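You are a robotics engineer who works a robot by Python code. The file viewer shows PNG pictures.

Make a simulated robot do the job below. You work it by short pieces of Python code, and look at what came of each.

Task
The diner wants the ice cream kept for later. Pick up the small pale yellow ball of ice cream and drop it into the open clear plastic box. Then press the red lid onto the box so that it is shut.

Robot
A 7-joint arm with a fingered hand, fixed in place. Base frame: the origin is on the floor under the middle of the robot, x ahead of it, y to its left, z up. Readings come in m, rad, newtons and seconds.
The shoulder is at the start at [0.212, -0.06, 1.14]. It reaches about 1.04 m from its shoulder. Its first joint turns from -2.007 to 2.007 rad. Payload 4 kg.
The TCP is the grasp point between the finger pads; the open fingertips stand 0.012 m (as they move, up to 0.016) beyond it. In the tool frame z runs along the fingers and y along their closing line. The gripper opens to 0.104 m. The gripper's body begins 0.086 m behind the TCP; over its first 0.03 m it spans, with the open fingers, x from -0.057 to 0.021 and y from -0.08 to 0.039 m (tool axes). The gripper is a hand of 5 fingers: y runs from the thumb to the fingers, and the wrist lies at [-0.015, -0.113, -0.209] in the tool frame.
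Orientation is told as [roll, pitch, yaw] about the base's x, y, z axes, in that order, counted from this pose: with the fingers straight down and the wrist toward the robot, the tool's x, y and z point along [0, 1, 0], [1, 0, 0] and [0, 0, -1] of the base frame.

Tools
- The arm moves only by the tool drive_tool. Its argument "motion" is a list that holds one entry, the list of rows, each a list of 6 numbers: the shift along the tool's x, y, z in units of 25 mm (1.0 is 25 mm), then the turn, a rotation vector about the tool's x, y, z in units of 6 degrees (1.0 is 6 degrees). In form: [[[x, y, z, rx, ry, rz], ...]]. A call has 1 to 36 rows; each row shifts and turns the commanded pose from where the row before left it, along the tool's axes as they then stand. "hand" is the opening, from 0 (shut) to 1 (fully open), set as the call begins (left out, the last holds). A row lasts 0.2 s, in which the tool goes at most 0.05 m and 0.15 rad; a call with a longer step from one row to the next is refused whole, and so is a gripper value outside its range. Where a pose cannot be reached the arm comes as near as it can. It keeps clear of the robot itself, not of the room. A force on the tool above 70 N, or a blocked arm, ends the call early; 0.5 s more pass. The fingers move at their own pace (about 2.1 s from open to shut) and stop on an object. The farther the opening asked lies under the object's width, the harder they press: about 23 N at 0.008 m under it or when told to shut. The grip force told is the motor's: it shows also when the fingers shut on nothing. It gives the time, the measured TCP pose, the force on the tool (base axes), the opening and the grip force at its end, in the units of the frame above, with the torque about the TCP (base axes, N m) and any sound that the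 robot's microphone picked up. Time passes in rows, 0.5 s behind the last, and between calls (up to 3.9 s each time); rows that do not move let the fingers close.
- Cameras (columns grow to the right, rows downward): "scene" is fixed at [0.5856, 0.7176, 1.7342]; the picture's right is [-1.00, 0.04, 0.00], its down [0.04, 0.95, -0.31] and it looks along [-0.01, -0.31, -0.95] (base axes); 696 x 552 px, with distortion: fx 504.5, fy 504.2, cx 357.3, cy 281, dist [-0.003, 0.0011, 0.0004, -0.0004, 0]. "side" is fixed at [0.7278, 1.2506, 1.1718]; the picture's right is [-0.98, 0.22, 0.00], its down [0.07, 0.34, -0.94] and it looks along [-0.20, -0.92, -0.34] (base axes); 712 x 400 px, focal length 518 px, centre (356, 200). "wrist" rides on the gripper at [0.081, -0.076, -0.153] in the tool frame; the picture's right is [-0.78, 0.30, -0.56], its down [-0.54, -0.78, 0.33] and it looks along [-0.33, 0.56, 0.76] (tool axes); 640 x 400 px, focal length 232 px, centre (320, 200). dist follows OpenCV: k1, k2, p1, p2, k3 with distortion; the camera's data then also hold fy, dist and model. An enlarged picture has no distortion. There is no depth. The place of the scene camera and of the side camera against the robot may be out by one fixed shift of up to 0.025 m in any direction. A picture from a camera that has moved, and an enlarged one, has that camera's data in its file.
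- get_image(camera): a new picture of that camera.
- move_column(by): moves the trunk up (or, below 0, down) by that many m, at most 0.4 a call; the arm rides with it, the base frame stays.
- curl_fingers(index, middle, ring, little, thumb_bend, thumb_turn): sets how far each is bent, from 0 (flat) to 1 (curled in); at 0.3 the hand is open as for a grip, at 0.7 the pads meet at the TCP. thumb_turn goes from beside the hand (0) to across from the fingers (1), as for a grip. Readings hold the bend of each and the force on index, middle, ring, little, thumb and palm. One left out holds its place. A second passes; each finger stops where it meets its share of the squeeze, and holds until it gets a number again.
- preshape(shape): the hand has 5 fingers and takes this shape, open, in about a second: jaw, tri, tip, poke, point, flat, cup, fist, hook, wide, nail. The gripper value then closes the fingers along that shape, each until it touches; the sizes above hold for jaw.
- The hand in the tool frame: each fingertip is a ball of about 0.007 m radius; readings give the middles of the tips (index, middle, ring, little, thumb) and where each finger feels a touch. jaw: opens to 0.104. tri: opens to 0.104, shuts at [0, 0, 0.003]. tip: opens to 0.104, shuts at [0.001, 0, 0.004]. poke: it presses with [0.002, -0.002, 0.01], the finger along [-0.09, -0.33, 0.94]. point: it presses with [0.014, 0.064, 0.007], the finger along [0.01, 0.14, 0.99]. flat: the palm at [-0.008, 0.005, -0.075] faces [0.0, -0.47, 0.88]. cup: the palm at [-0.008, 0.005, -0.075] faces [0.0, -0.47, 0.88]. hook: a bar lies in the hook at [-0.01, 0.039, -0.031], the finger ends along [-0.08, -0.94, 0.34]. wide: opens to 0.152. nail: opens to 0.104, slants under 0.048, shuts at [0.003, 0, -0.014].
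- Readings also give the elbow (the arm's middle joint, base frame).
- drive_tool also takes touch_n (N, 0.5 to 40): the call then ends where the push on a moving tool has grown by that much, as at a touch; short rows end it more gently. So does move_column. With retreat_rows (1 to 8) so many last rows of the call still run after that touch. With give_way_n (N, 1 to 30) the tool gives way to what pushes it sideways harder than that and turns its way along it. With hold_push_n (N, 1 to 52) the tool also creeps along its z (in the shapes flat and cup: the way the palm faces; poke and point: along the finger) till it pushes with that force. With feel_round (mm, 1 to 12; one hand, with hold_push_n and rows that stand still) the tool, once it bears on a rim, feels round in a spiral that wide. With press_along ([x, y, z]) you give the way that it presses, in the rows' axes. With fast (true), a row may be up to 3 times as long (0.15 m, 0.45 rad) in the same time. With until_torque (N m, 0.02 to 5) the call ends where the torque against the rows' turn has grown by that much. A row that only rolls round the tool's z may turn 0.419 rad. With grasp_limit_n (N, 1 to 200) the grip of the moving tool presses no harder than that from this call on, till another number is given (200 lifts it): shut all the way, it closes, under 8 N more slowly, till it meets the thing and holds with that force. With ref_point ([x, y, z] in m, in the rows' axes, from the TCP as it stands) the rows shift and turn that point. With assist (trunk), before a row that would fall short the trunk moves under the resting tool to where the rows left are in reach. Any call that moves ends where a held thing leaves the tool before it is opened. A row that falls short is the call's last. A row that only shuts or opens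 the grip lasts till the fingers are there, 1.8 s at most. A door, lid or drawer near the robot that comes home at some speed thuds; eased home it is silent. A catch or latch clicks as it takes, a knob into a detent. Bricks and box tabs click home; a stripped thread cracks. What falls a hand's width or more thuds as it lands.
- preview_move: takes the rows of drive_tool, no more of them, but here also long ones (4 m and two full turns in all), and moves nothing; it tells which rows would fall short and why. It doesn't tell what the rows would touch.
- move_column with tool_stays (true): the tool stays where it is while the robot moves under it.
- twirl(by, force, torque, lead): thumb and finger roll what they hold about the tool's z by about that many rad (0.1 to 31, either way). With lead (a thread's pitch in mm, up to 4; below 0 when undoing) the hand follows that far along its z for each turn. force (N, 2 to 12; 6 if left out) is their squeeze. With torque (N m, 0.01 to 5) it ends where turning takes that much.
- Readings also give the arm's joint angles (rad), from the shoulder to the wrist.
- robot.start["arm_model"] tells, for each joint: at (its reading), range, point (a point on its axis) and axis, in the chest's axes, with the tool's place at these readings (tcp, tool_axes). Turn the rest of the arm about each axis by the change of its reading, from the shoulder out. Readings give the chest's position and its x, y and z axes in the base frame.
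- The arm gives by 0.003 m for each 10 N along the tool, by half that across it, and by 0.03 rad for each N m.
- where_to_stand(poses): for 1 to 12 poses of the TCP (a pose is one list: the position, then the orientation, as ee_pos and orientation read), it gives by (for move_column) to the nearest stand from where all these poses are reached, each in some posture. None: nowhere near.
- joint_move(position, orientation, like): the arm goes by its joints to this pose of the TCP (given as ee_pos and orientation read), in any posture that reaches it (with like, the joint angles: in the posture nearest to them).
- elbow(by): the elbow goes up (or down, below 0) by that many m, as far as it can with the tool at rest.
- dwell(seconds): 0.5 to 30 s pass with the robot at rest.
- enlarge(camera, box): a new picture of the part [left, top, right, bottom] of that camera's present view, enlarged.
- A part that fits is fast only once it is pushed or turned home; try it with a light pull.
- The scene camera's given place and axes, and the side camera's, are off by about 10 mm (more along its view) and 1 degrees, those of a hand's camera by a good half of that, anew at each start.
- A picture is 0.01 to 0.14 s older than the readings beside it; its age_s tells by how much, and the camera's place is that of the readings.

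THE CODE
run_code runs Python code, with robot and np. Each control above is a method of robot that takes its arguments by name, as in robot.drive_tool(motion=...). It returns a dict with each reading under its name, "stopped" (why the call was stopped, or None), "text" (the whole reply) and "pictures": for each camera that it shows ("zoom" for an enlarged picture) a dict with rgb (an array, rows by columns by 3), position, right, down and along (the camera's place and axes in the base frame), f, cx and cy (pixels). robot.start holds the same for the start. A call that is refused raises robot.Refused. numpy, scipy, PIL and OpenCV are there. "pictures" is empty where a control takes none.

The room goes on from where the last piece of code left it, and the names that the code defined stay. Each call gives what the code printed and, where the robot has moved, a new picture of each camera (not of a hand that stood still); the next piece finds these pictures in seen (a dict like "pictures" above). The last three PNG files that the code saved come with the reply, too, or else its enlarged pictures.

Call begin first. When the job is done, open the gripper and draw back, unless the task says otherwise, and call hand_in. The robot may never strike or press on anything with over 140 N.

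Request:
begin()

```text
The code runs in /workdir/runs/start0.
t: 0.0
ee_pos: [0.73, 0.1005, 1.0503]
orientation: [0.0, 0.0, -0.001]
contact_force: [-0.3, 0.3, 0.1]
moment: [-0.01, 0.02, 0.02]
width: 0.1035
finger_force: 0.0
shape: jaw
bend: [0.3, 0.3, 0.3, 0.3, 0.3, 0.97]
finger forces: [0.0, 0.1, 0.0, 0.1, 0.0, 0.0]
fingertips: [[0.0062, 0.058, 0.0029], [-0.0109, 0.0595, 0.0041], [-0.0278, 0.0593, -0.0001], [-0.0434, 0.0573, -0.0185], [0.0, -0.0596, 0.0023]]
joint angles: [-0.922, 0.375, -0.679, 2.173, 0.417, 0.059, -0.058]
elbow: [0.3446, 0.0711, 1.5218]
trunk travel left (down, up): [-0.675, 0.235]
chest position: [0.2141, 0.0008, 1.1399]
chest axes: [[1.0, 0.0004, -0.0008], [-0.0004, 1.0, -0.0002], [0.0008, 0.0002, 1.0]]
at 0 s; pictures: scene, wrist, side
```

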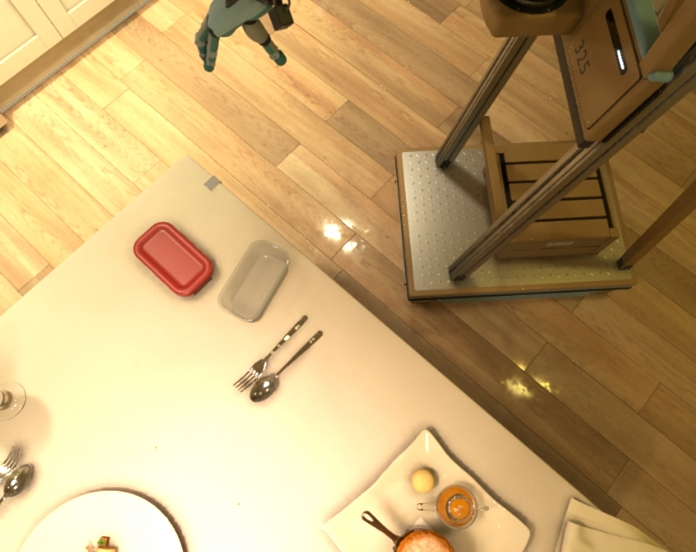

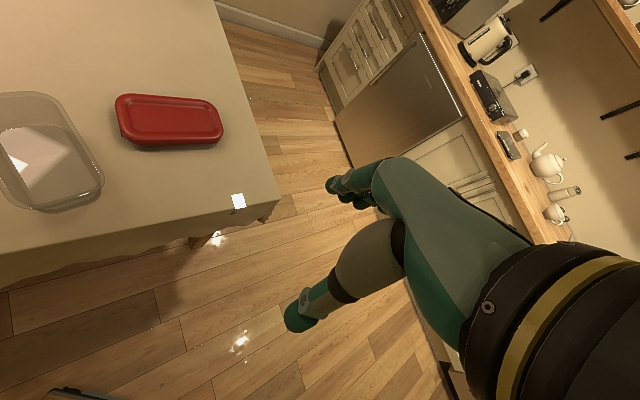

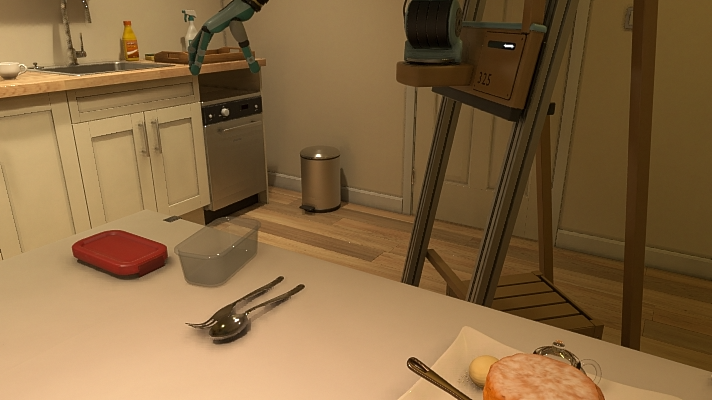

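```python
import numpy as np, cv2
from PIL import Image
print({k:v for k,v in robot.start.items() if k not in('pictures','text')})
for c,p in robot.start['pictures'].items():
    print(c,{k:v for k,v in p.items() if k!='rgb'})
z1=robot.enlarge(camera='scene',box=[120,200,320,340])
z2=robot.enlarge(camera='scene',box=[340,420,520,552])
z3=robot.enlarge(camera='side',box=[50,190,290,310])
print({k:v for k,v in z1['pictures']['zoom'].items() if k!='rgb'}, z1['pictures']['zoom']['rgb'].shape)
```

```text
{'stopped': None, 't': 0.0, 'ee_pos': [0.73, 0.1005, 1.0503], 'orientation': [0.0, 0.0, -0.001], 'contact_force': [-0.3, 0.3, 0.1], 'moment': [-0.01, 0.02, 0.02], 'width': 0.1035, 'finger_force': 0.0, 'shape': 'jaw', 'bend': [0.3, 0.3, 0.3, 0.3, 0.3, 0.97], 'finger forces': [0.0, 0.1, 0.0, 0.1, 0.0, 0.0], 'fingertips': [[0.0062, 0.058, 0.0029], [-0.0109, 0.0595, 0.0041], [-0.0278, 0.0593, -0.0001], [-0.0434, 0.0573, -0.0185], [0.0, -0.0596, 0.0023]], 'joint angles': [-0.922, 0.375, -0.679, 2.173, 0.417, 0.059, -0.058], 'elbow': [0.3446, 0.0711, 1.5218], 'trunk travel left (down, up)': [-0.675, 0.235], 'chest position': [0.2141, 0.0008, 1.1399], 'chest axes': [[1.0, 0.0004, -0.0008], [-0.0004, 1.0, -0.0002], [0.0008, 0.0002, 1.0]], 'arm_model': {'at': [-0.92153, 0.37525, -0.67911, 2.17224, 0.41696, 0.05934, -0.05742], 'range': [[-1.95477, 1.95477], [-0.31416, 2.70526], [-2.56563, 2.56563], [0.03491, 2.56563], [-2.86234, 2.86234], [-2.00713, 2.00713], [-3.00197, 3.00197]], 'point': [[-0.0009, -0.0602, -0.0995], [-0.0009, -0.0602, 0.0005], [0.0271, -0.0231, 0.1189], [0.1303, 0.0714, 0.3837], [0.2369, 0.0852, 0.3165], [0.4027, 0.0845, 0.1219], [0.4449, 0.0845, 0.066]], 'axis': [[0.0008, 0.0002, -1.0], [-0.7965, 0.6046, -0.0006], [0.2208, 0.2918, 0.9307], [-0.2662, 0.936, -0.2303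], [0.6487, -0.0027, -0.761], [0.0454, 0.9984, 0.0351], [0.6025, 0.0007, -0.7981]], 'slides': [False, False, False, False, False, False, False], 'tcp': [0.5164, 0.0996, -0.0872], 'tool_axes': [[-0.0004, 1.0, 0.0006], [1.0, 0.0004, 0.0008], [0.0008, 0.0006, -1.0]]}}
scene {'position': array([0.5856, 0.7176, 1.7342]), 'right': array([-0.9992,  0.0405,  0.    ]), 'down': array([ 0.0384,  0.949 , -0.3129]), 'along': array([-0.0127, -0.3126, -0.9498]), 'f': 504.5, 'cx': 357.3, 'cy': 281.0, 'fy': 504.2, 'dist': array([-0.003 ,  0.0011,  0.0004, -0.0004,  0.    ]), 'model': 'radial', 'age_s': 0.086}
wrist {'position': array([0.6538, 0.1818, 1.2036]), 'right': array([ 0.2974, -0.7755,  0.5569]), 'down': array([-0.7763, -0.5359, -0.3318]), 'along': array([ 0.5557, -0.3337, -0.7615]), 'f': 232.5, 'cx': 320.0, 'cy': 200.0, 'age_s': 0.053}
side {'position': array([0.7278, 1.2506, 1.1718]), 'right': array([-0.9762,  0.2168,  0.    ]), 'down': array([ 0.0746,  0.3358, -0.939 ]), 'along': array([-0.2036, -0.9166, -0.344 ]), 'f': 517.7, 'cx': 356.0, 'cy': 200.0, 'age_s': 0.053}
{'position': array([0.5856, 0.7176, 1.7342]), 'right': array([-0.9992,  0.0405,  0.    ]), 'down': array([ 0.0384,  0.949 , -0.3129]), 'along': array([-0.0127, -0.3126, -0.9498]), 'f': 1755.4, 'cx': 825.7, 'cy': 312.9, 'age_s': 0.086} (549, 696, 3)
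at 0 s; pictures: 002_zoom.png, 003_zoom.png, 004_zoom.png
```

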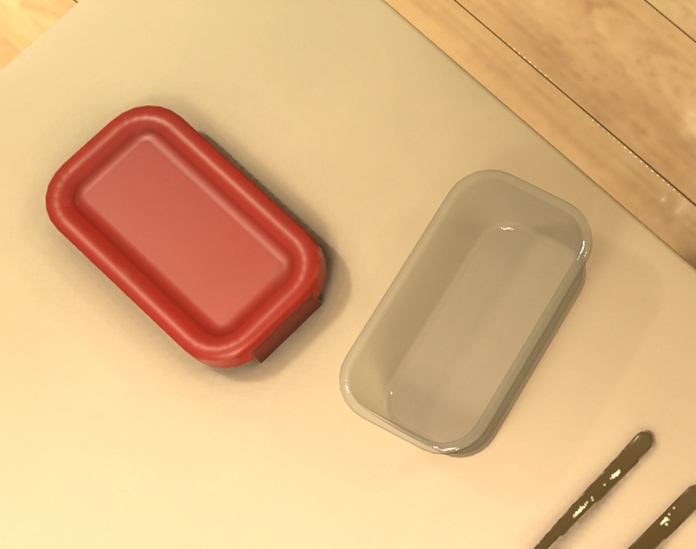

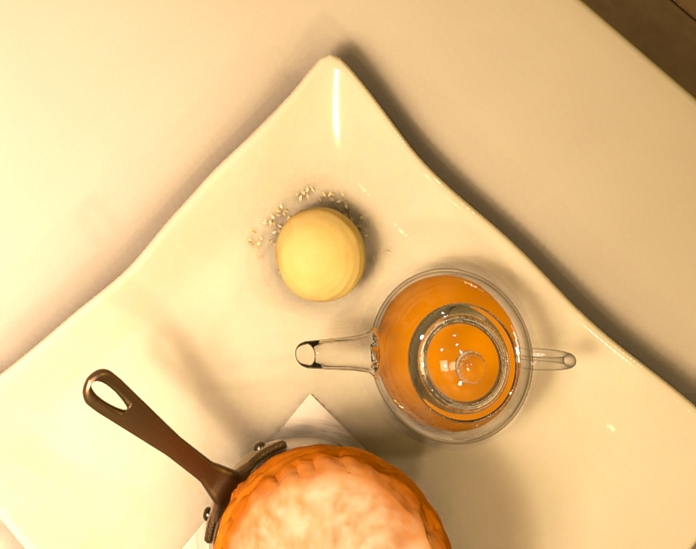

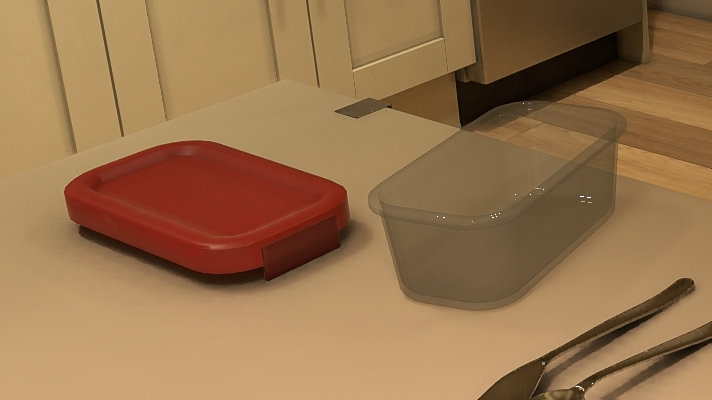

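```python
Z={'s_box':z1['pictures']['zoom'],'s_ball':z2['pictures']['zoom'],'d_box':z3['pictures']['zoom']}
Z['d_ball']=robot.enlarge(camera='side',box=[400,300,620,400])['pictures']['zoom']
Z['d_lid']=robot.enlarge(camera='side',box=[60,215,180,290])['pictures']['zoom']
Z['w_lid']=robot.enlarge(camera='wrist',box=[0,60,260,230])['pictures']['zoom']
for k,p in Z.items(): print(k,p['rgb'].shape,p['f'],p['cx'],p['cy'])
```

```text
s_box (549, 696, 3) 1755.4 825.7 312.9
s_ball (549, 696, 3) 1948.8 66.7 -518.1
d_box (400, 712, 3) 1535.7 907.8 51.7
d_ball (400, 712, 3) 1675.3 -142.4 -247.3
d_lid (400, 712, 3) 2760.8 1614.7 -80.0
w_lid (400, 640, 3) 547.1 752.9 329.4
at 0 s; pictures: 005_zoom.png, 006_zoom.png, 007_zoom.png
```

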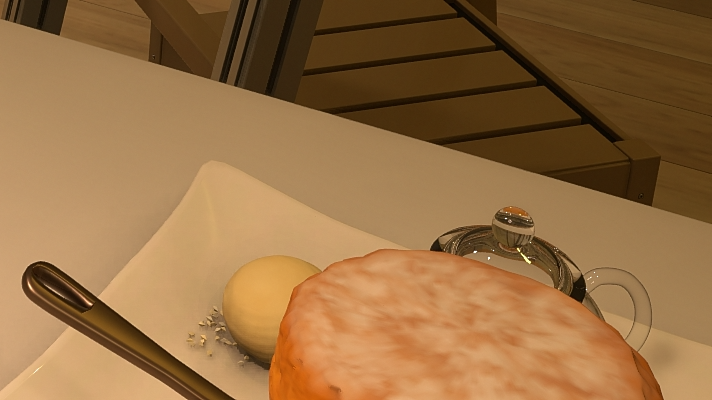

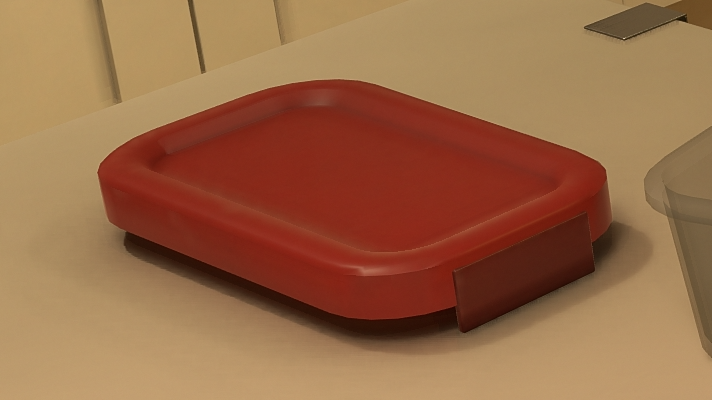

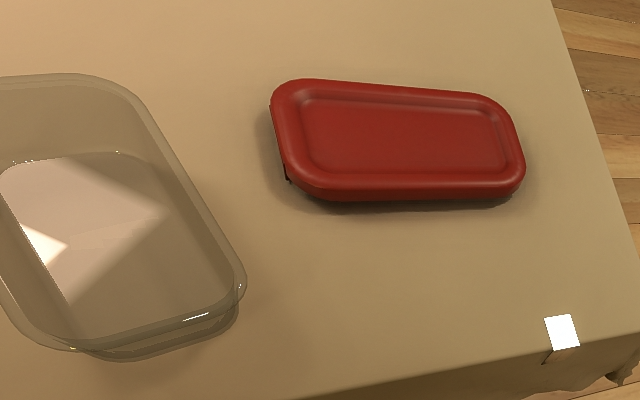

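```python
from scipy.spatial.transform import Rotation as Rot
def ray(p,u,v):
    d=np.array(p['along'])+np.array(p['right'])*(u-p['cx'])/p['f']+np.array(p['down'])*(v-p['cy'])/p.get('fy',p['f'])
    return np.array(p['position']),d/np.linalg.norm(d)
def tri(*obs):
    A=np.zeros((3,3));b=np.zeros(3);rs=[]
    for p,u,v in obs:
        o,d=ray(p,u,v);M=np.eye(3)-np.outer(d,d);A+=M;b+=M@o;rs.append((o,M))
    x=np.linalg.solve(A,b)
    return x.round(4),[round(float(np.linalg.norm(M@(x-o))),4) for o,M in rs]
def onz(p,u,v,z):
    o,d=ray(p,u,v);return o+d*(z-o[2])/d[2]
def proj(p,x):
    r=np.array(x)-p['position'];z=r@p['along']
    return np.stack([p['cx']+p['f']*(r@p['right'])/z,p['cy']+p.get('fy',p['f'])*(r@p['down'])/z],-1)
S=robot.start['pictures']
print('ball',tri((Z['s_ball'],320,254),(Z['d_ball'],279,309)))
print('plate corner',tri((Z['s_ball'],331,56),(Z['d_ball'],212,162)))
print('knob',tri((Z['s_ball'],470,367),(Z['d_ball'],513,227)))
print('handle end',tri((Z['s_ball'],95,374),(Z['d_ball'],35,268)))
print('clip',tri((S['scene'],212.5,183),(Z['d_box'],362,107),(Z['w_lid'],562,331)))
print('clip sd',tri((S['scene'],212.5,183),(Z['d_box'],362,107)))
print('clip sw',tri((S['scene'],212.5,183),(Z['w_lid'],562,331)))
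print('clip dw',tri((Z['d_box'],362,107),(Z['w_lid'],562,331)))
print('lid',tri((Z['s_box'],184,232),(Z['d_box'],207,192),(Z['w_lid'],400,135)))
print('thumb', tri((S['scene'],281,59),(S['side'],255,67),(S['wrist'],299,317)))
print('thumb', tri((S['scene'],281,59),(S['side'],255,67)))
print(proj(S['scene'],[0.73-0.0596,0.1005,1.048]),proj(S['side'],[0.73-0.0596,0.1005,1.048]),proj(S['wrist'],[0.73-0.0596,0.1005,1.048]))
```

```text
ball (array([0.4668, 0.7813, 0.7626]), [0.0038, 0.0038])
plate corner (array([0.4551, 0.6934, 0.7673]), [0.0037, 0.0037])
knob (array([0.411 , 0.8268, 0.8221]), [0.0065, 0.0065])
handle end (array([0.5754, 0.8199, 0.8274]), [0.0023, 0.0023])
clip (array([0.8822, 0.1503, 0.7434]), [0.0007, 0.0105, 0.011])
clip sd (array([0.8864, 0.1528, 0.748 ]), [0.0049, 0.0049])
clip sw (array([0.8801, 0.1483, 0.7343]), [0.0054, 0.0054])
clip dw (array([0.8819, 0.1501, 0.7435]), [0.0107, 0.0107])
lid (array([0.9473, 0.3371, 0.7679]), [0.0027, 0.0124, 0.0133])
thumb (array([0.6846, 0.102 , 1.0572]), [0.0026, 0.0078, 0.0101])
thumb (array([0.6896, 0.1041, 1.0585]), [0.0028, 0.0028])
[291.67962788  61.25356998] [265.71631422  71.91843756] [291.96878219 323.58977768]
at 0 s; pictures: none, as the robot has not moved
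```

```python
R0=np.array([[0,1,0],[1,0,0],[0,0,-1.]]).T
def Rof(o): return Rot.from_euler('xyz',o).as_matrix()@R0
def oof(R): return Rot.from_matrix(R@R0.T).as_euler('xyz')
def Rd(r=0,p=0,y=0): return Rof(np.radians([r,p,y]))
last=dict(robot.start)
def upd(r,show=True):
    global last
    last=r
    if show:
        print('t',r['t'],'pos',r['ee_pos'],'ori',np.degrees(r['orientation']).round(1),'F',r['contact_force'],'M',r['moment'],'w',r['width'],'ff',r['finger_force'],r['finger forces'],'stop',r['stopped'], {k:r[k] for k in r if 'sound' in k})
    return r
def pose(): return np.array(last['ee_pos']),Rof(last['orientation'])
def rows_to(p0,Ra,p1,Rb,step=0.03,astep=0.1,n=None):
    p0=np.array(p0,float);p1=np.array(p1,float)
    rv=Rot.from_matrix(Ra.T@Rb).as_rotvec()
    if n is None: n=max(1,int(np.ceil(max(np.linalg.norm(p1-p0)/step,np.linalg.norm(rv)/astep))))
    rows=[];R=Ra.copy()
    for i in range(n):
        d=R.T@(p1-p0)/n
        rows.append(list(d/0.025)+list(np.degrees(rv/n)/6))
        R=R@Rot.from_rotvec(rv/n).as_matrix()
    return [[float(x) for x in r] for r in rows]
def goto(p,R=None,step=0.03,astep=0.1,show=True,tail=0,**kw):
    p0,Ra=pose()
    if R is None: R=Ra
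    rows=rows_to(p0,Ra,p,R,step,astep)+[[0.]*6]*tail
    while rows:
        r=upd(robot.drive_tool(motion=[rows[:36]],**kw),show); rows=rows[36:]
        if r['stopped']: break
    return r
def prev(p,R,p0=None):
    a,Ra=pose()
    r=robot.preview_move(motion=[rows_to(a,Ra,p,R,0.045,0.14)])
    print(r['text'])
V=[]
def snap(tag=''):
    p=robot.get_image(camera='wrist')['pictures']['wrist']
    a,R=pose()
    V.append(dict(tag=tag,w=p,p=a,R=R,tips=np.array(last['fingertips'])))
    return p
prev([0.75,0.30,0.98],Rd(0,0,0))
print(robot.where_to_stand(poses=[[0.467,0.78,0.765,0,0,0.9],[0.467,0.78,0.95,0,0,0.9],[0.79,0.36,0.8,0,0,0.5],[0.95,0.34,0.76,0,0,0.8],[0.95,0.34,0.9,0,0,0.8],[0.79,0.36,0.8,0,0,-0.5]])['text'])
```

```text
every row is in reach
fingertips at the last pose, as now bent (base frame): [[0.808, 0.305, 0.978], [0.809, 0.288, 0.977], [0.809, 0.271, 0.981], [0.807, 0.256, 1.0], [0.691, 0.299, 0.979]]
by: None
at 0 s; pictures: scene, wrist, side
```

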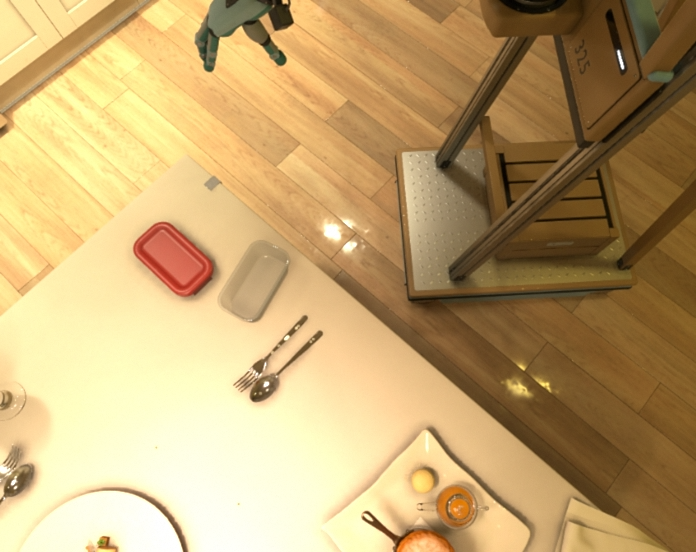

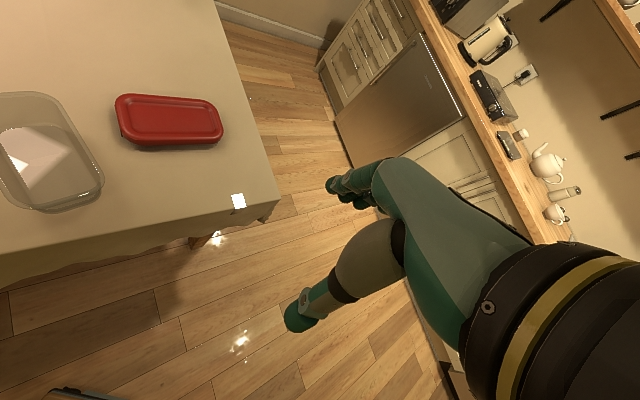

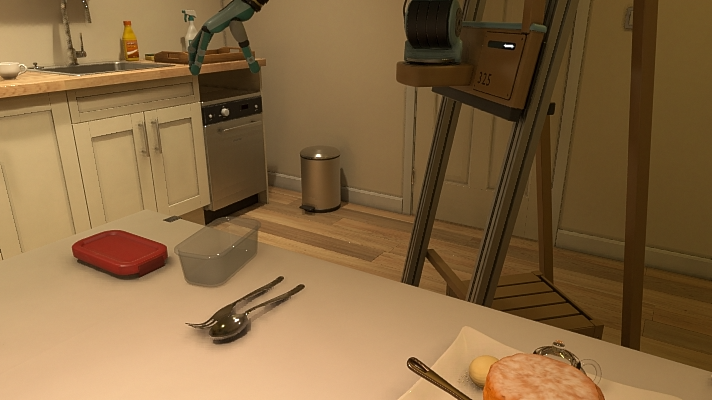

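```python
def wts(*ps):
    return robot.where_to_stand(poses=[[float(v) for v in list(p[:3])+list(np.radians(p[3:]))] for p in ps])['text'].split('\n')[0]
for y in (20,35,50,65,80,95):
    print('ball',y,wts([0.467,0.78,0.765,0,0,y]),wts([0.467,0.78,0.9,0,0,y]))
for y in (-60,-45,-30,0,30,45,60,90,120,135):
    print('lid',y,wts([0.95,0.34,0.76,0,0,y]),'box',wts([0.79,0.37,0.80,0,0,y]))
```

```text
ball 20 by: None by: None
ball 35 by: None by: None
ball 50 by: -0.2 by: None
ball 65 by: -0.2 by: -0.1
ball 80 by: -0.2 by: None
ball 95 by: None by: None
lid -60 by: None box by: -0.2
lid -45 by: None box by: -0.2
lid -30 by: -0.2 box by: -0.2
lid 0 by: -0.2 box by: 0.0
lid 30 by: -0.2 box by: 0.0
lid 45 by: -0.2 box by: 0.0
lid 60 by: -0.2 box by: 0.0
lid 90 by: None box by: -0.2
lid 120 by: None box by: -0.2
lid 135 by: None box by: -0.2
at 0 s; pictures: scene, wrist, side
```

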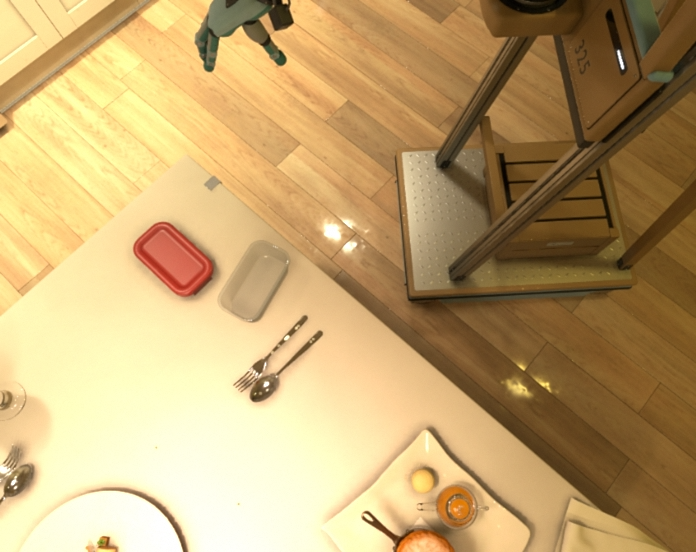

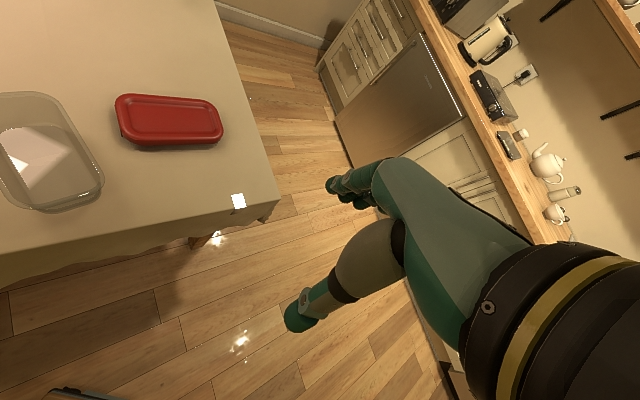

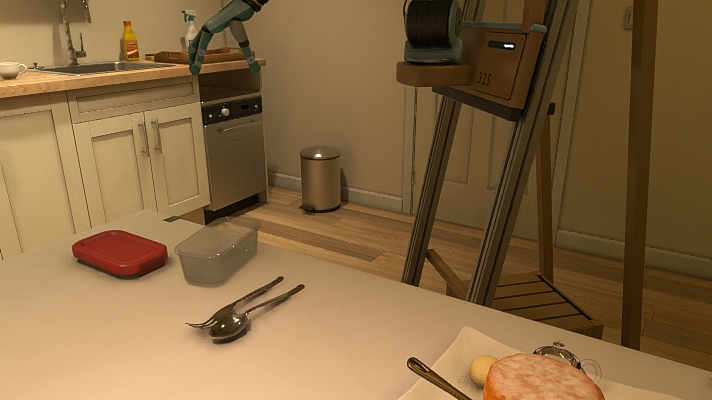

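```python
snap('start')
r=upd(robot.move_column(by=-0.2,tool_stays=True))
print(r['text'])
prev([0.78,0.30,0.95],Rd(0,0,0))
```

```text
t 3.3 pos [0.7303, 0.0986, 1.0526] ori [ 0.   0.1 -0.1] F [-0.8, 0.2, 0.1] M [0.03, 0.0, -0.03] w 0.1035 ff 0.0 [0.0, 0.1, 0.1, 0.1, 0.1, 0.0] stop None {}
t: 3.3
ee_pos: [0.7303, 0.0986, 1.0526]
orientation: [0.0, 0.002, -0.001]
contact_force: [-0.8, 0.2, 0.1]
moment: [0.03, 0.0, -0.03]
width: 0.1035
finger_force: 0.0
shape: jaw
bend: [0.3, 0.3, 0.3, 0.3, 0.3, 0.97]
finger forces: [0.0, 0.1, 0.1, 0.1, 0.1, 0.0]
fingertips: [[0.0062, 0.058, 0.0029], [-0.0109, 0.0595, 0.0041], [-0.0278, 0.0593, -0.0001], [-0.0434, 0.0573, -0.0185], [0.0, -0.0596, 0.0023]]
joint angles: [-1.953, 0.208, -1.745, 1.979, 0.08, 0.571, 0.216]
elbow: [0.253, 0.0311, 1.3607]
trunk travel left (down, up): [-0.475, 0.435]
chest position: [0.2487, 0.0001, 0.9429]
chest axes: [[1.0, 0.0, -0.0009], [0.0, 1.0, -0.0001], [0.0009, 0.0001, 1.0]]
every row is in reach
fingertips at the last pose, as now bent (base frame): [[0.837, 0.308, 0.946], [0.838, 0.291, 0.945], [0.838, 0.274, 0.949], [0.836, 0.259, 0.968], [0.72, 0.301, 0.947]]
at 3 s; pictures: scene, wrist, side
```

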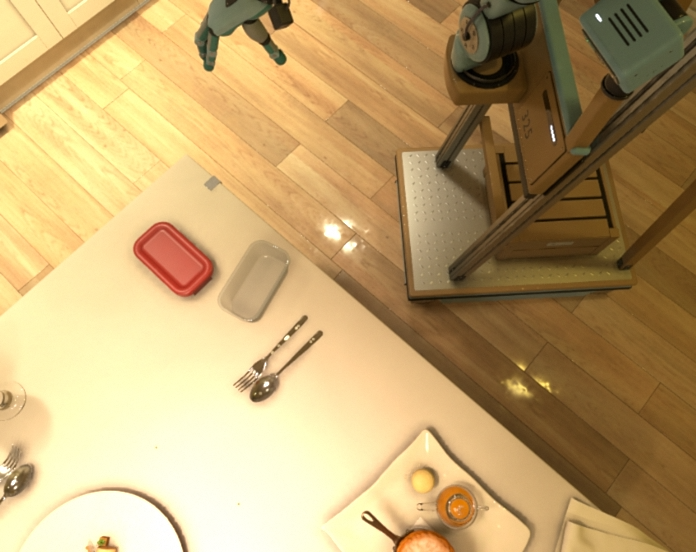

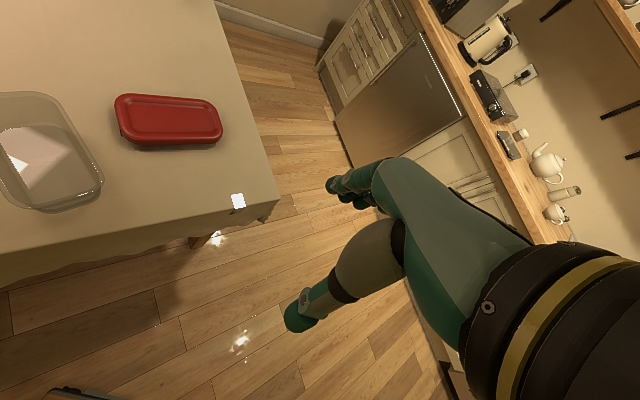

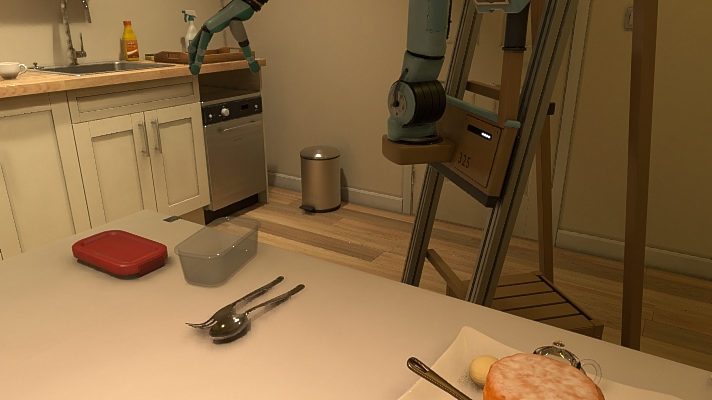

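```python
def snapall(tag=''):
    p=snap(tag)
    V[-1]['scene']=robot.get_image(camera='scene')['pictures']['scene']
    V[-1]['side']=robot.get_image(camera='side')['pictures']['side']
    return p
goto([0.80,0.28,0.93],Rd(0,0,0),tail=2)
snapall('a')
print(last['joint angles'],last['elbow'])
```

```text
t 6.2 pos [0.8, 0.2814, 0.9312] ori [0.  0.1 0. ] F [0.0, -0.6, 0.2] M [0.02, -0.01, 0.01] w 0.1035 ff 0.0 [0.0, 0.0, 0.0, 0.0, 0.0, 0.0] stop None {}
[-1.353, 0.618, -1.014, 1.735, 0.379, 0.49, 0.302] [0.3417, 0.1897, 1.2724]
at 6 s; pictures: scene, wrist, side
```

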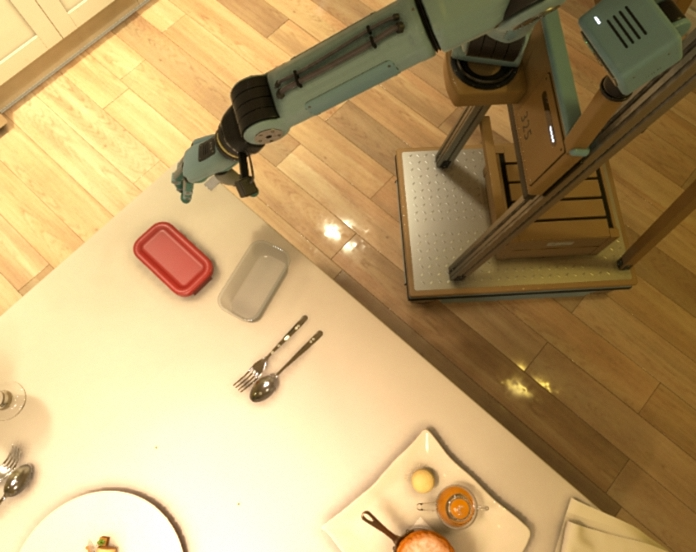

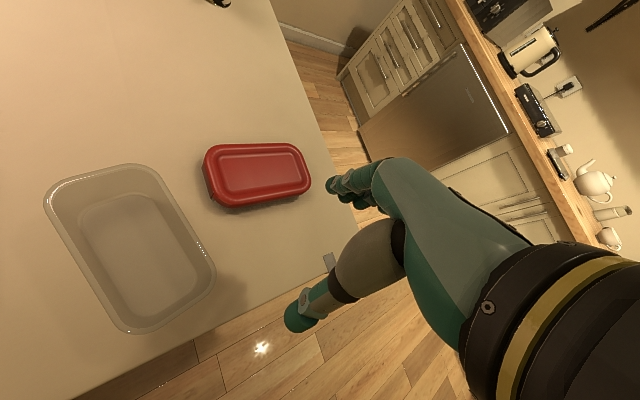

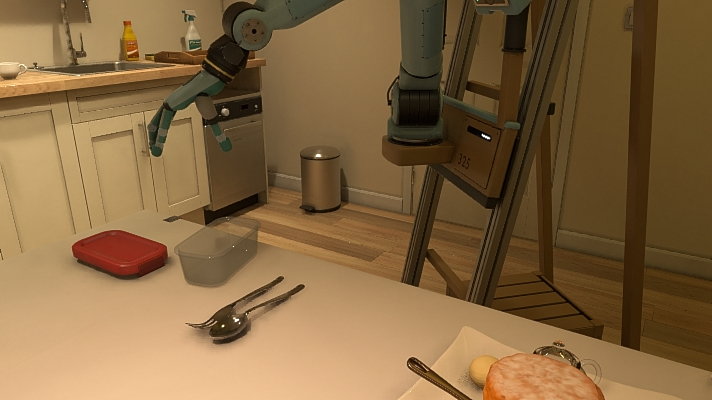

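```python
import time
def hires(cam='wrist',k=2):
    W,H={'wrist':(640,400),'scene':(696,552),'side':(712,400)}[cam]
    out=np.zeros((H*k,W*k,3),np.uint8);base=None
    for i in range(k):
        for j in range(k):
            z=robot.enlarge(camera=cam,box=[W*j//k,H*i//k,W*(j+1)//k,H*(i+1)//k])['pictures']['zoom']
            if base is None: base=dict(z)
            out[i*H:(i+1)*H,j*W:(j+1)*W]=z['rgb']
            if cam=='wrist' and len(V)<4: print(z['f'],z['cx'],z['cy'],z['rgb'].shape)
    base['rgb']=out
    return base
def snaph(tag):
    snapall(tag); V[-1]['hi']=hires()
t0=time.time()
V[-1]['hi']=hires()
print(time.time()-t0)
for tag,p,o in [('b',[0.88,0.33,0.90],(0,0,45)),('c',[0.90,0.40,0.90],(0,0,10)),('d',[0.78,0.38,0.90],(0,0,-30))]:
    goto(p,Rd(*o),tail=2); snaph(tag); print(last['joint angles'],last['elbow'])
for i in (-3,-2,-1): Image.fromarray(V[i]['hi']['rgb']).save(f'v{i}.png')
print(time.time()-t0)
```

```text
465.0 640.0 400.0 (400, 640, 3)
465.0 0.0 400.0 (400, 640, 3)
465.0 640.0 0.0 (400, 640, 3)
465.0 0.0 0.0 (400, 640, 3)
2.6845173835754395
t 8.9 pos [0.8777, 0.3308, 0.8981] ori [-0.2  0.1 45. ] F [0.7, 1.2, 0.0] M [0.02, 0.0, 0.02] w 0.1035 ff 0.0 [0.0, 0.1, 0.1, 0.0, 0.0, 0.1] stop None {}
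465.0 640.0 400.0 (400, 640, 3)
465.0 0.0 400.0 (400, 640, 3)
465.0 640.0 0.0 (400, 640, 3)
465.0 0.0 0.0 (400, 640, 3)
[-0.602, 0.646, -0.175, 1.436, 0.59, 0.51, -0.73] [0.4889, 0.0975, 1.2521]
t 11.5 pos [0.9006, 0.3988, 0.9009] ori [ 0.2  0.  10.1] F [-0.4, 0.4, -0.3] M [-0.01, 0.01, 0.06] w 0.1035 ff 0.1 [0.0, 0.0, 0.0, 0.0, 0.0, 0.0] stop None {}
[-1.045, 0.881, -0.756, 1.189, 0.445, 0.646, 0.23] [0.444, 0.2246, 1.186]
t 13.6 pos [0.7799, 0.3784, 0.8993] ori [  0.1  -0.2 -30. ] F [0.2, -0.3, 0.2] M [-0.01, 0.02, -0.02] w 0.1035 ff 0.1 [0.0, 0.0, 0.1, 0.0, 0.0, 0.0] stop None {}
[-1.478, 0.993, -1.211, 1.398, 0.382, 0.953, 1.005] [0.3172, 0.2997, 1.1587]
25.358457326889038
at 14 s; pictures: scene, wrist, side, v-3.png, v-2.png, v-1.png
```

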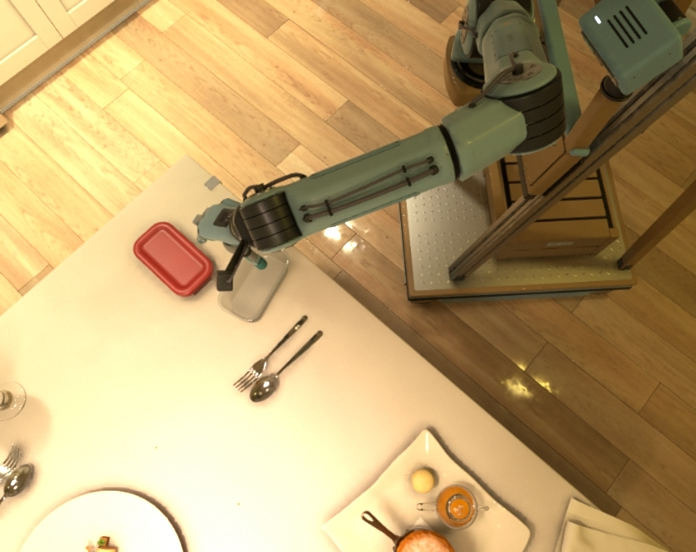

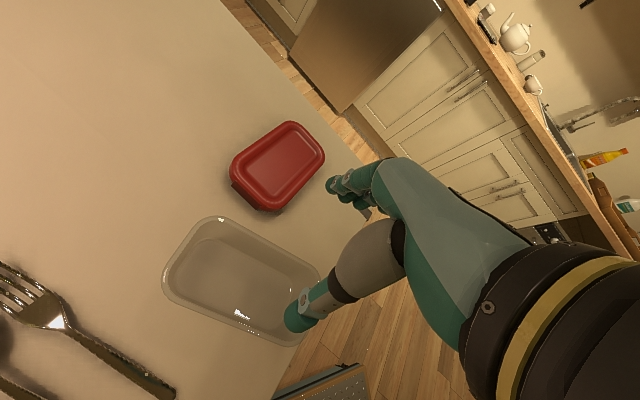

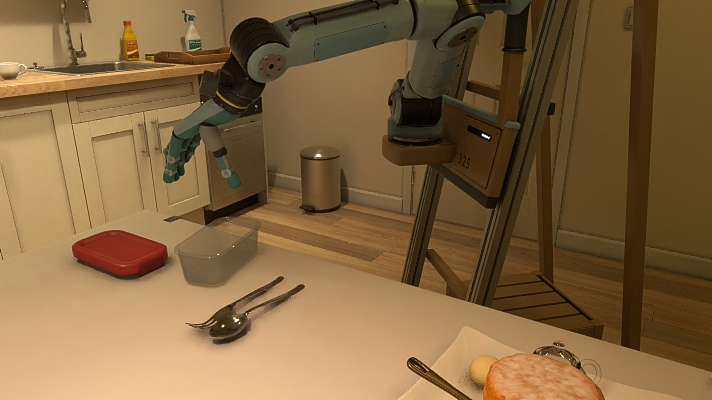

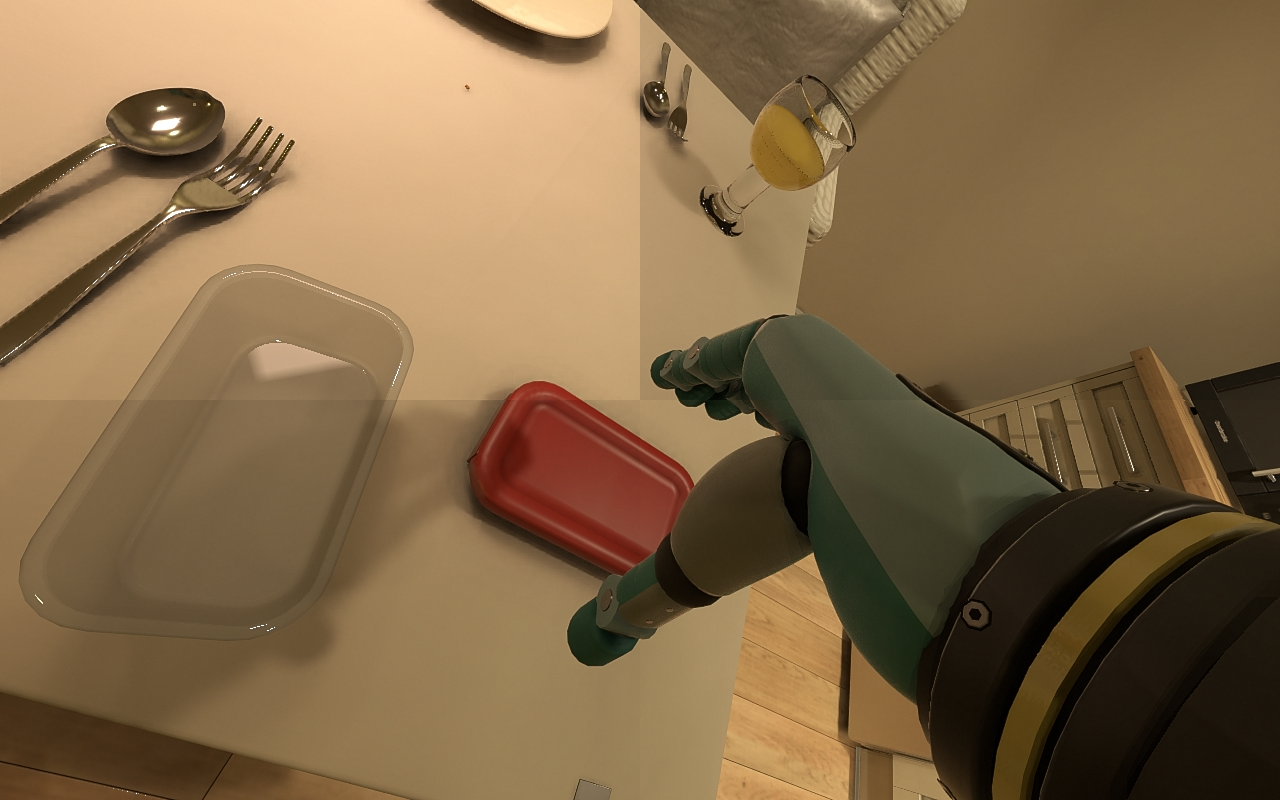

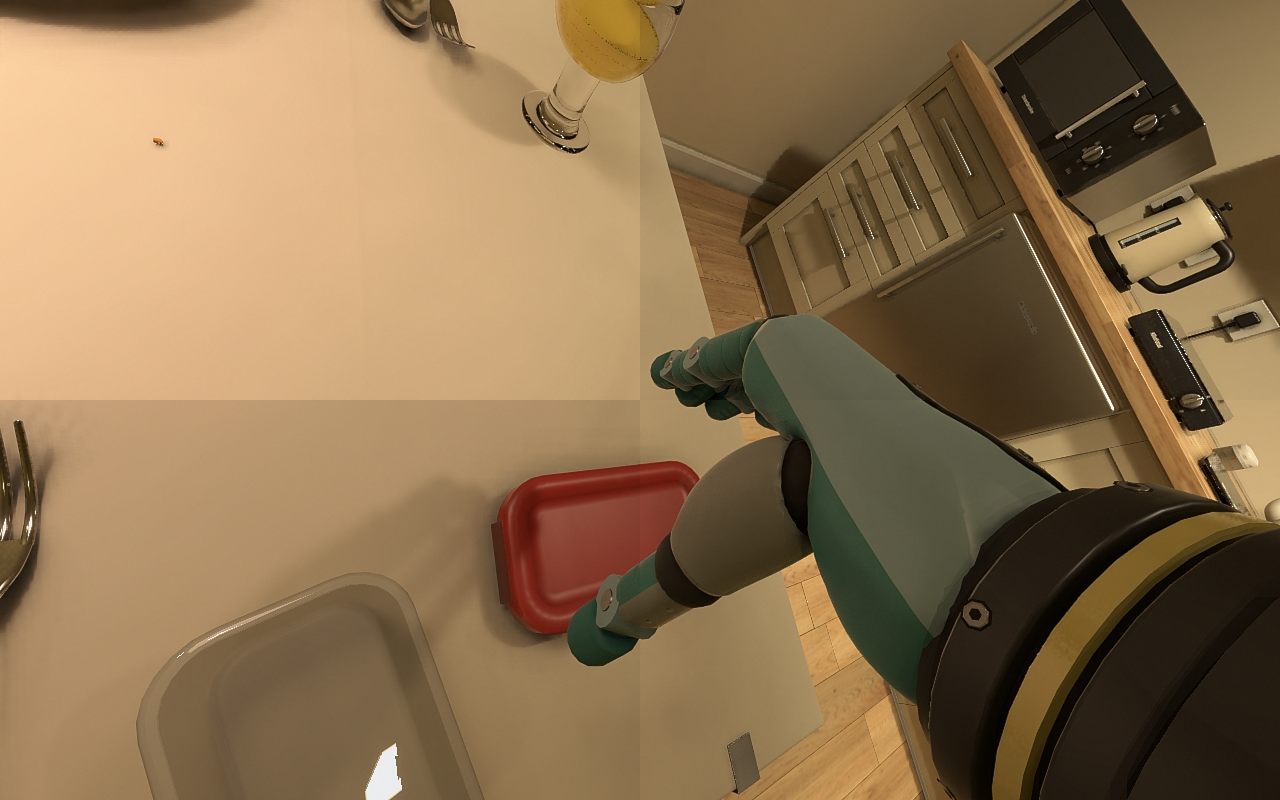

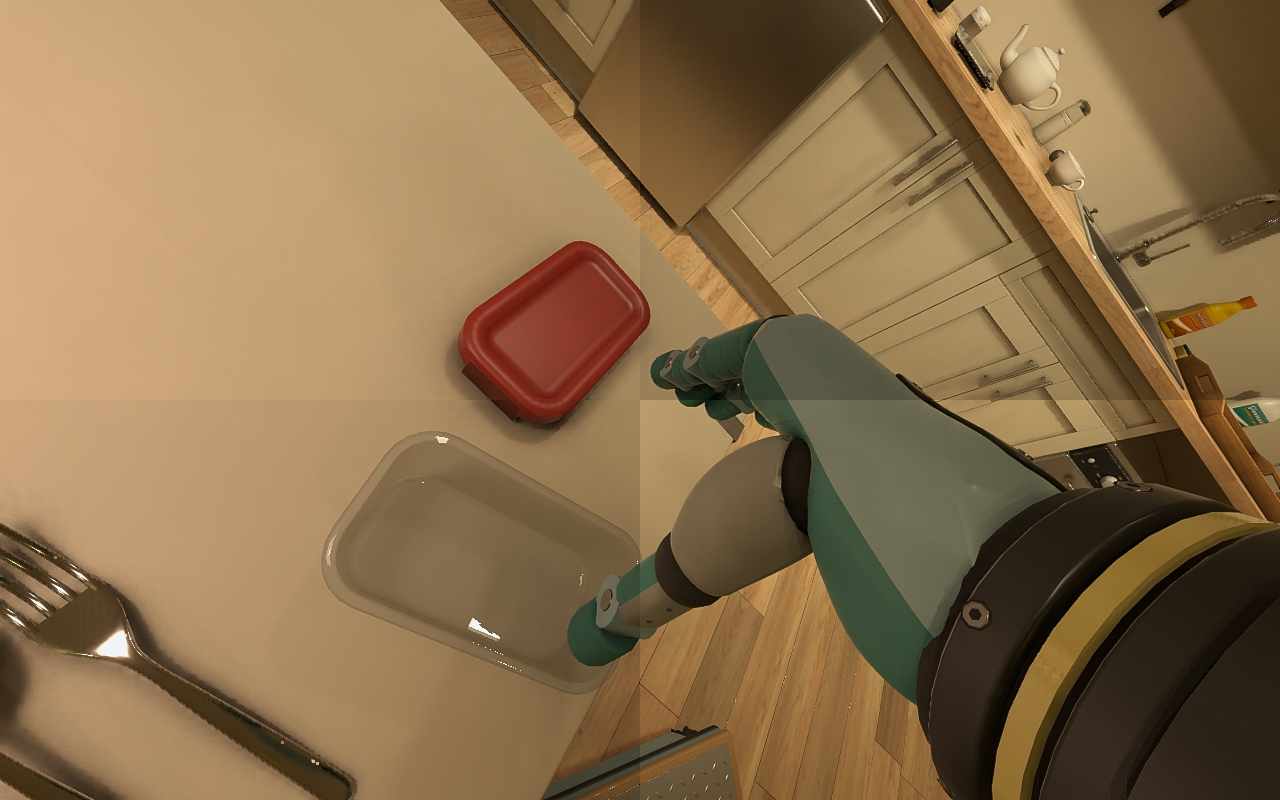

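```python
goto([0.72,0.48,0.93],Rd(0,0,10),tail=2); snaph('e')
goto([0.60,0.62,0.95],Rd(0,0,55),tail=2); snaph('f'); print(last['joint angles'],last['elbow'])
prev([0.47,0.74,0.93],Rd(0,0,60))
prev([0.467,0.78,0.765],Rd(0,0,60))
for i in (-2,-1): Image.fromarray(V[i]['hi']['rgb']).save(f'v{i}.png')
```

```text
t 16.1 pos [0.7202, 0.4822, 0.9315] ori [-0.1  0.1 10. ] F [-0.4, 0.3, -0.8] M [0.05, -0.03, 0.01] w 0.1035 ff 0.1 [0.0, 0.1, 0.1, 0.0, 0.1, 0.0] stop None {}
t 18.3 pos [0.5995, 0.6206, 0.9495] ori [-0.2  0.1 55.3] F [-0.1, -0.6, 0.6] M [-0.02, -0.01, 0.04] w 0.1035 ff 0.1 [0.0, 0.1, 0.1, 0.1, 0.1, 0.1] stop None {}
[-1.29, 0.656, -0.325, 1.299, 0.211, 0.574, -0.009] [0.341, 0.214, 1.2541]
every row is in reach
fingertips at the last pose, as now bent (base frame): [[0.496, 0.794, 0.928], [0.512, 0.786, 0.927], [0.526, 0.777, 0.93], [0.538, 0.768, 0.949], [0.442, 0.69, 0.928]]
every row is in reach
fingertips at the last pose, as now bent (base frame): [[0.493, 0.834, 0.763], [0.508, 0.827, 0.762], [0.523, 0.818, 0.766], [0.535, 0.809, 0.785], [0.439, 0.73, 0.763]]
at 18 s; pictures: scene, wrist, side, v-2.png, v-1.png
```

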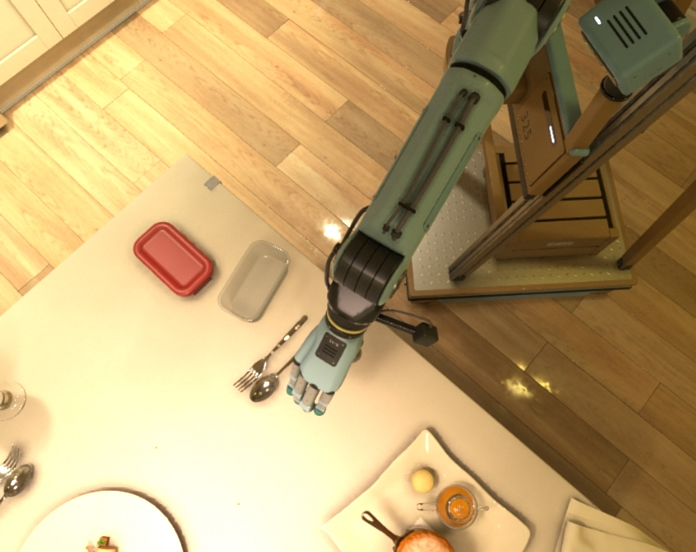

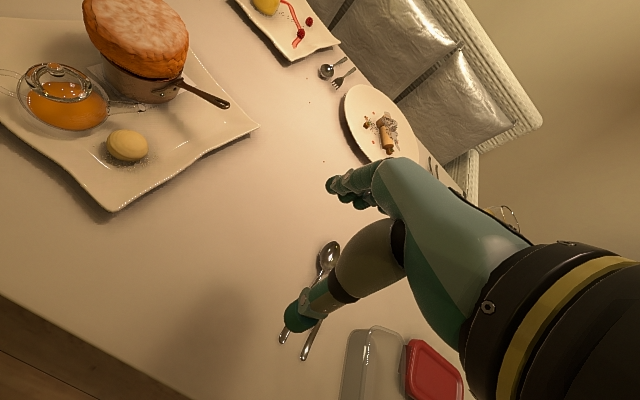

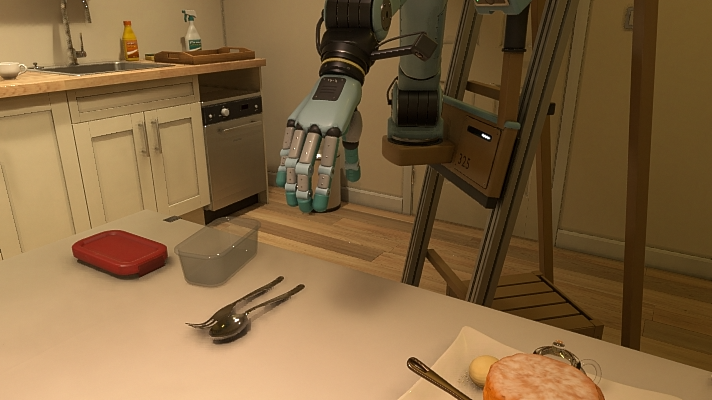

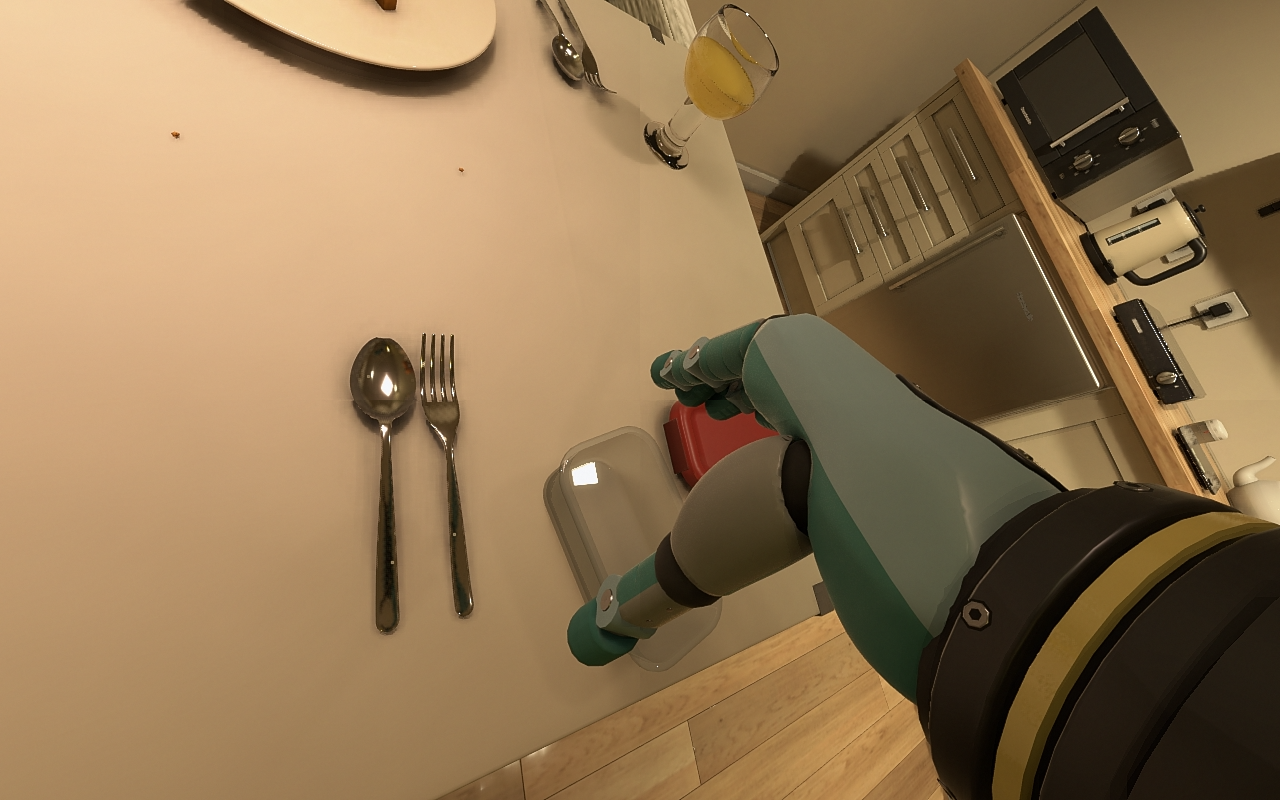

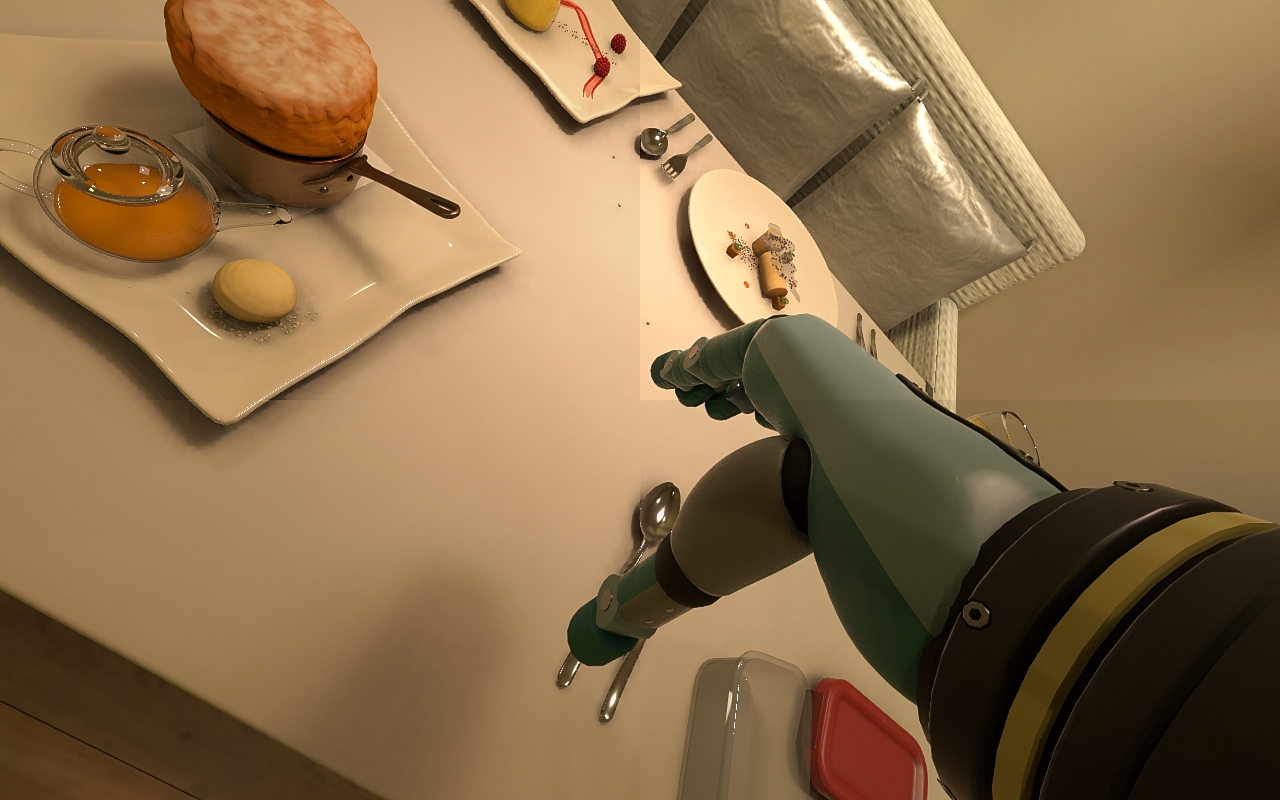

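```python
goto([0.52,0.70,0.94],Rd(0,0,85),tail=2); snaph('g'); print(last['joint angles'],last['elbow'])
goto([0.47,0.72,0.93],Rd(0,0,50),tail=2); snaph('h'); print(last['joint angles'],last['elbow'])
for i in (-2,-1): Image.fromarray(V[i]['hi']['rgb']).save(f'v{i}.png')
```

```text
t 20.0 pos [0.5229, 0.6994, 0.9402] ori [ 0.2 -0.3 84.5] F [0.2, 0.2, -0.7] M [-0.01, -0.01, 0.03] w 0.1035 ff 0.1 [0.1, 0.1, 0.0, 0.0, 0.0, 0.1] stop None {}
[-1.15, 0.782, 0.026, 1.061, 0.267, 0.689, -0.463] [0.3819, 0.2393, 1.2117]
t 22.5 pos [0.4686, 0.7205, 0.9293] ori [-0.1 -0.1 50.1] F [0.1, 0.4, 0.1] M [-0.04, -0.03, -0.03] w 0.1035 ff 0.0 [0.0, 0.0, 0.0, 0.1, 0.0, 0.0] stop None {}
[-1.426, 0.792, -0.164, 1.077, -0.251, 0.707, 0.614] [0.302, 0.265, 1.2107]
at 23 s; pictures: scene, wrist, side, v-2.png, v-1.png
```

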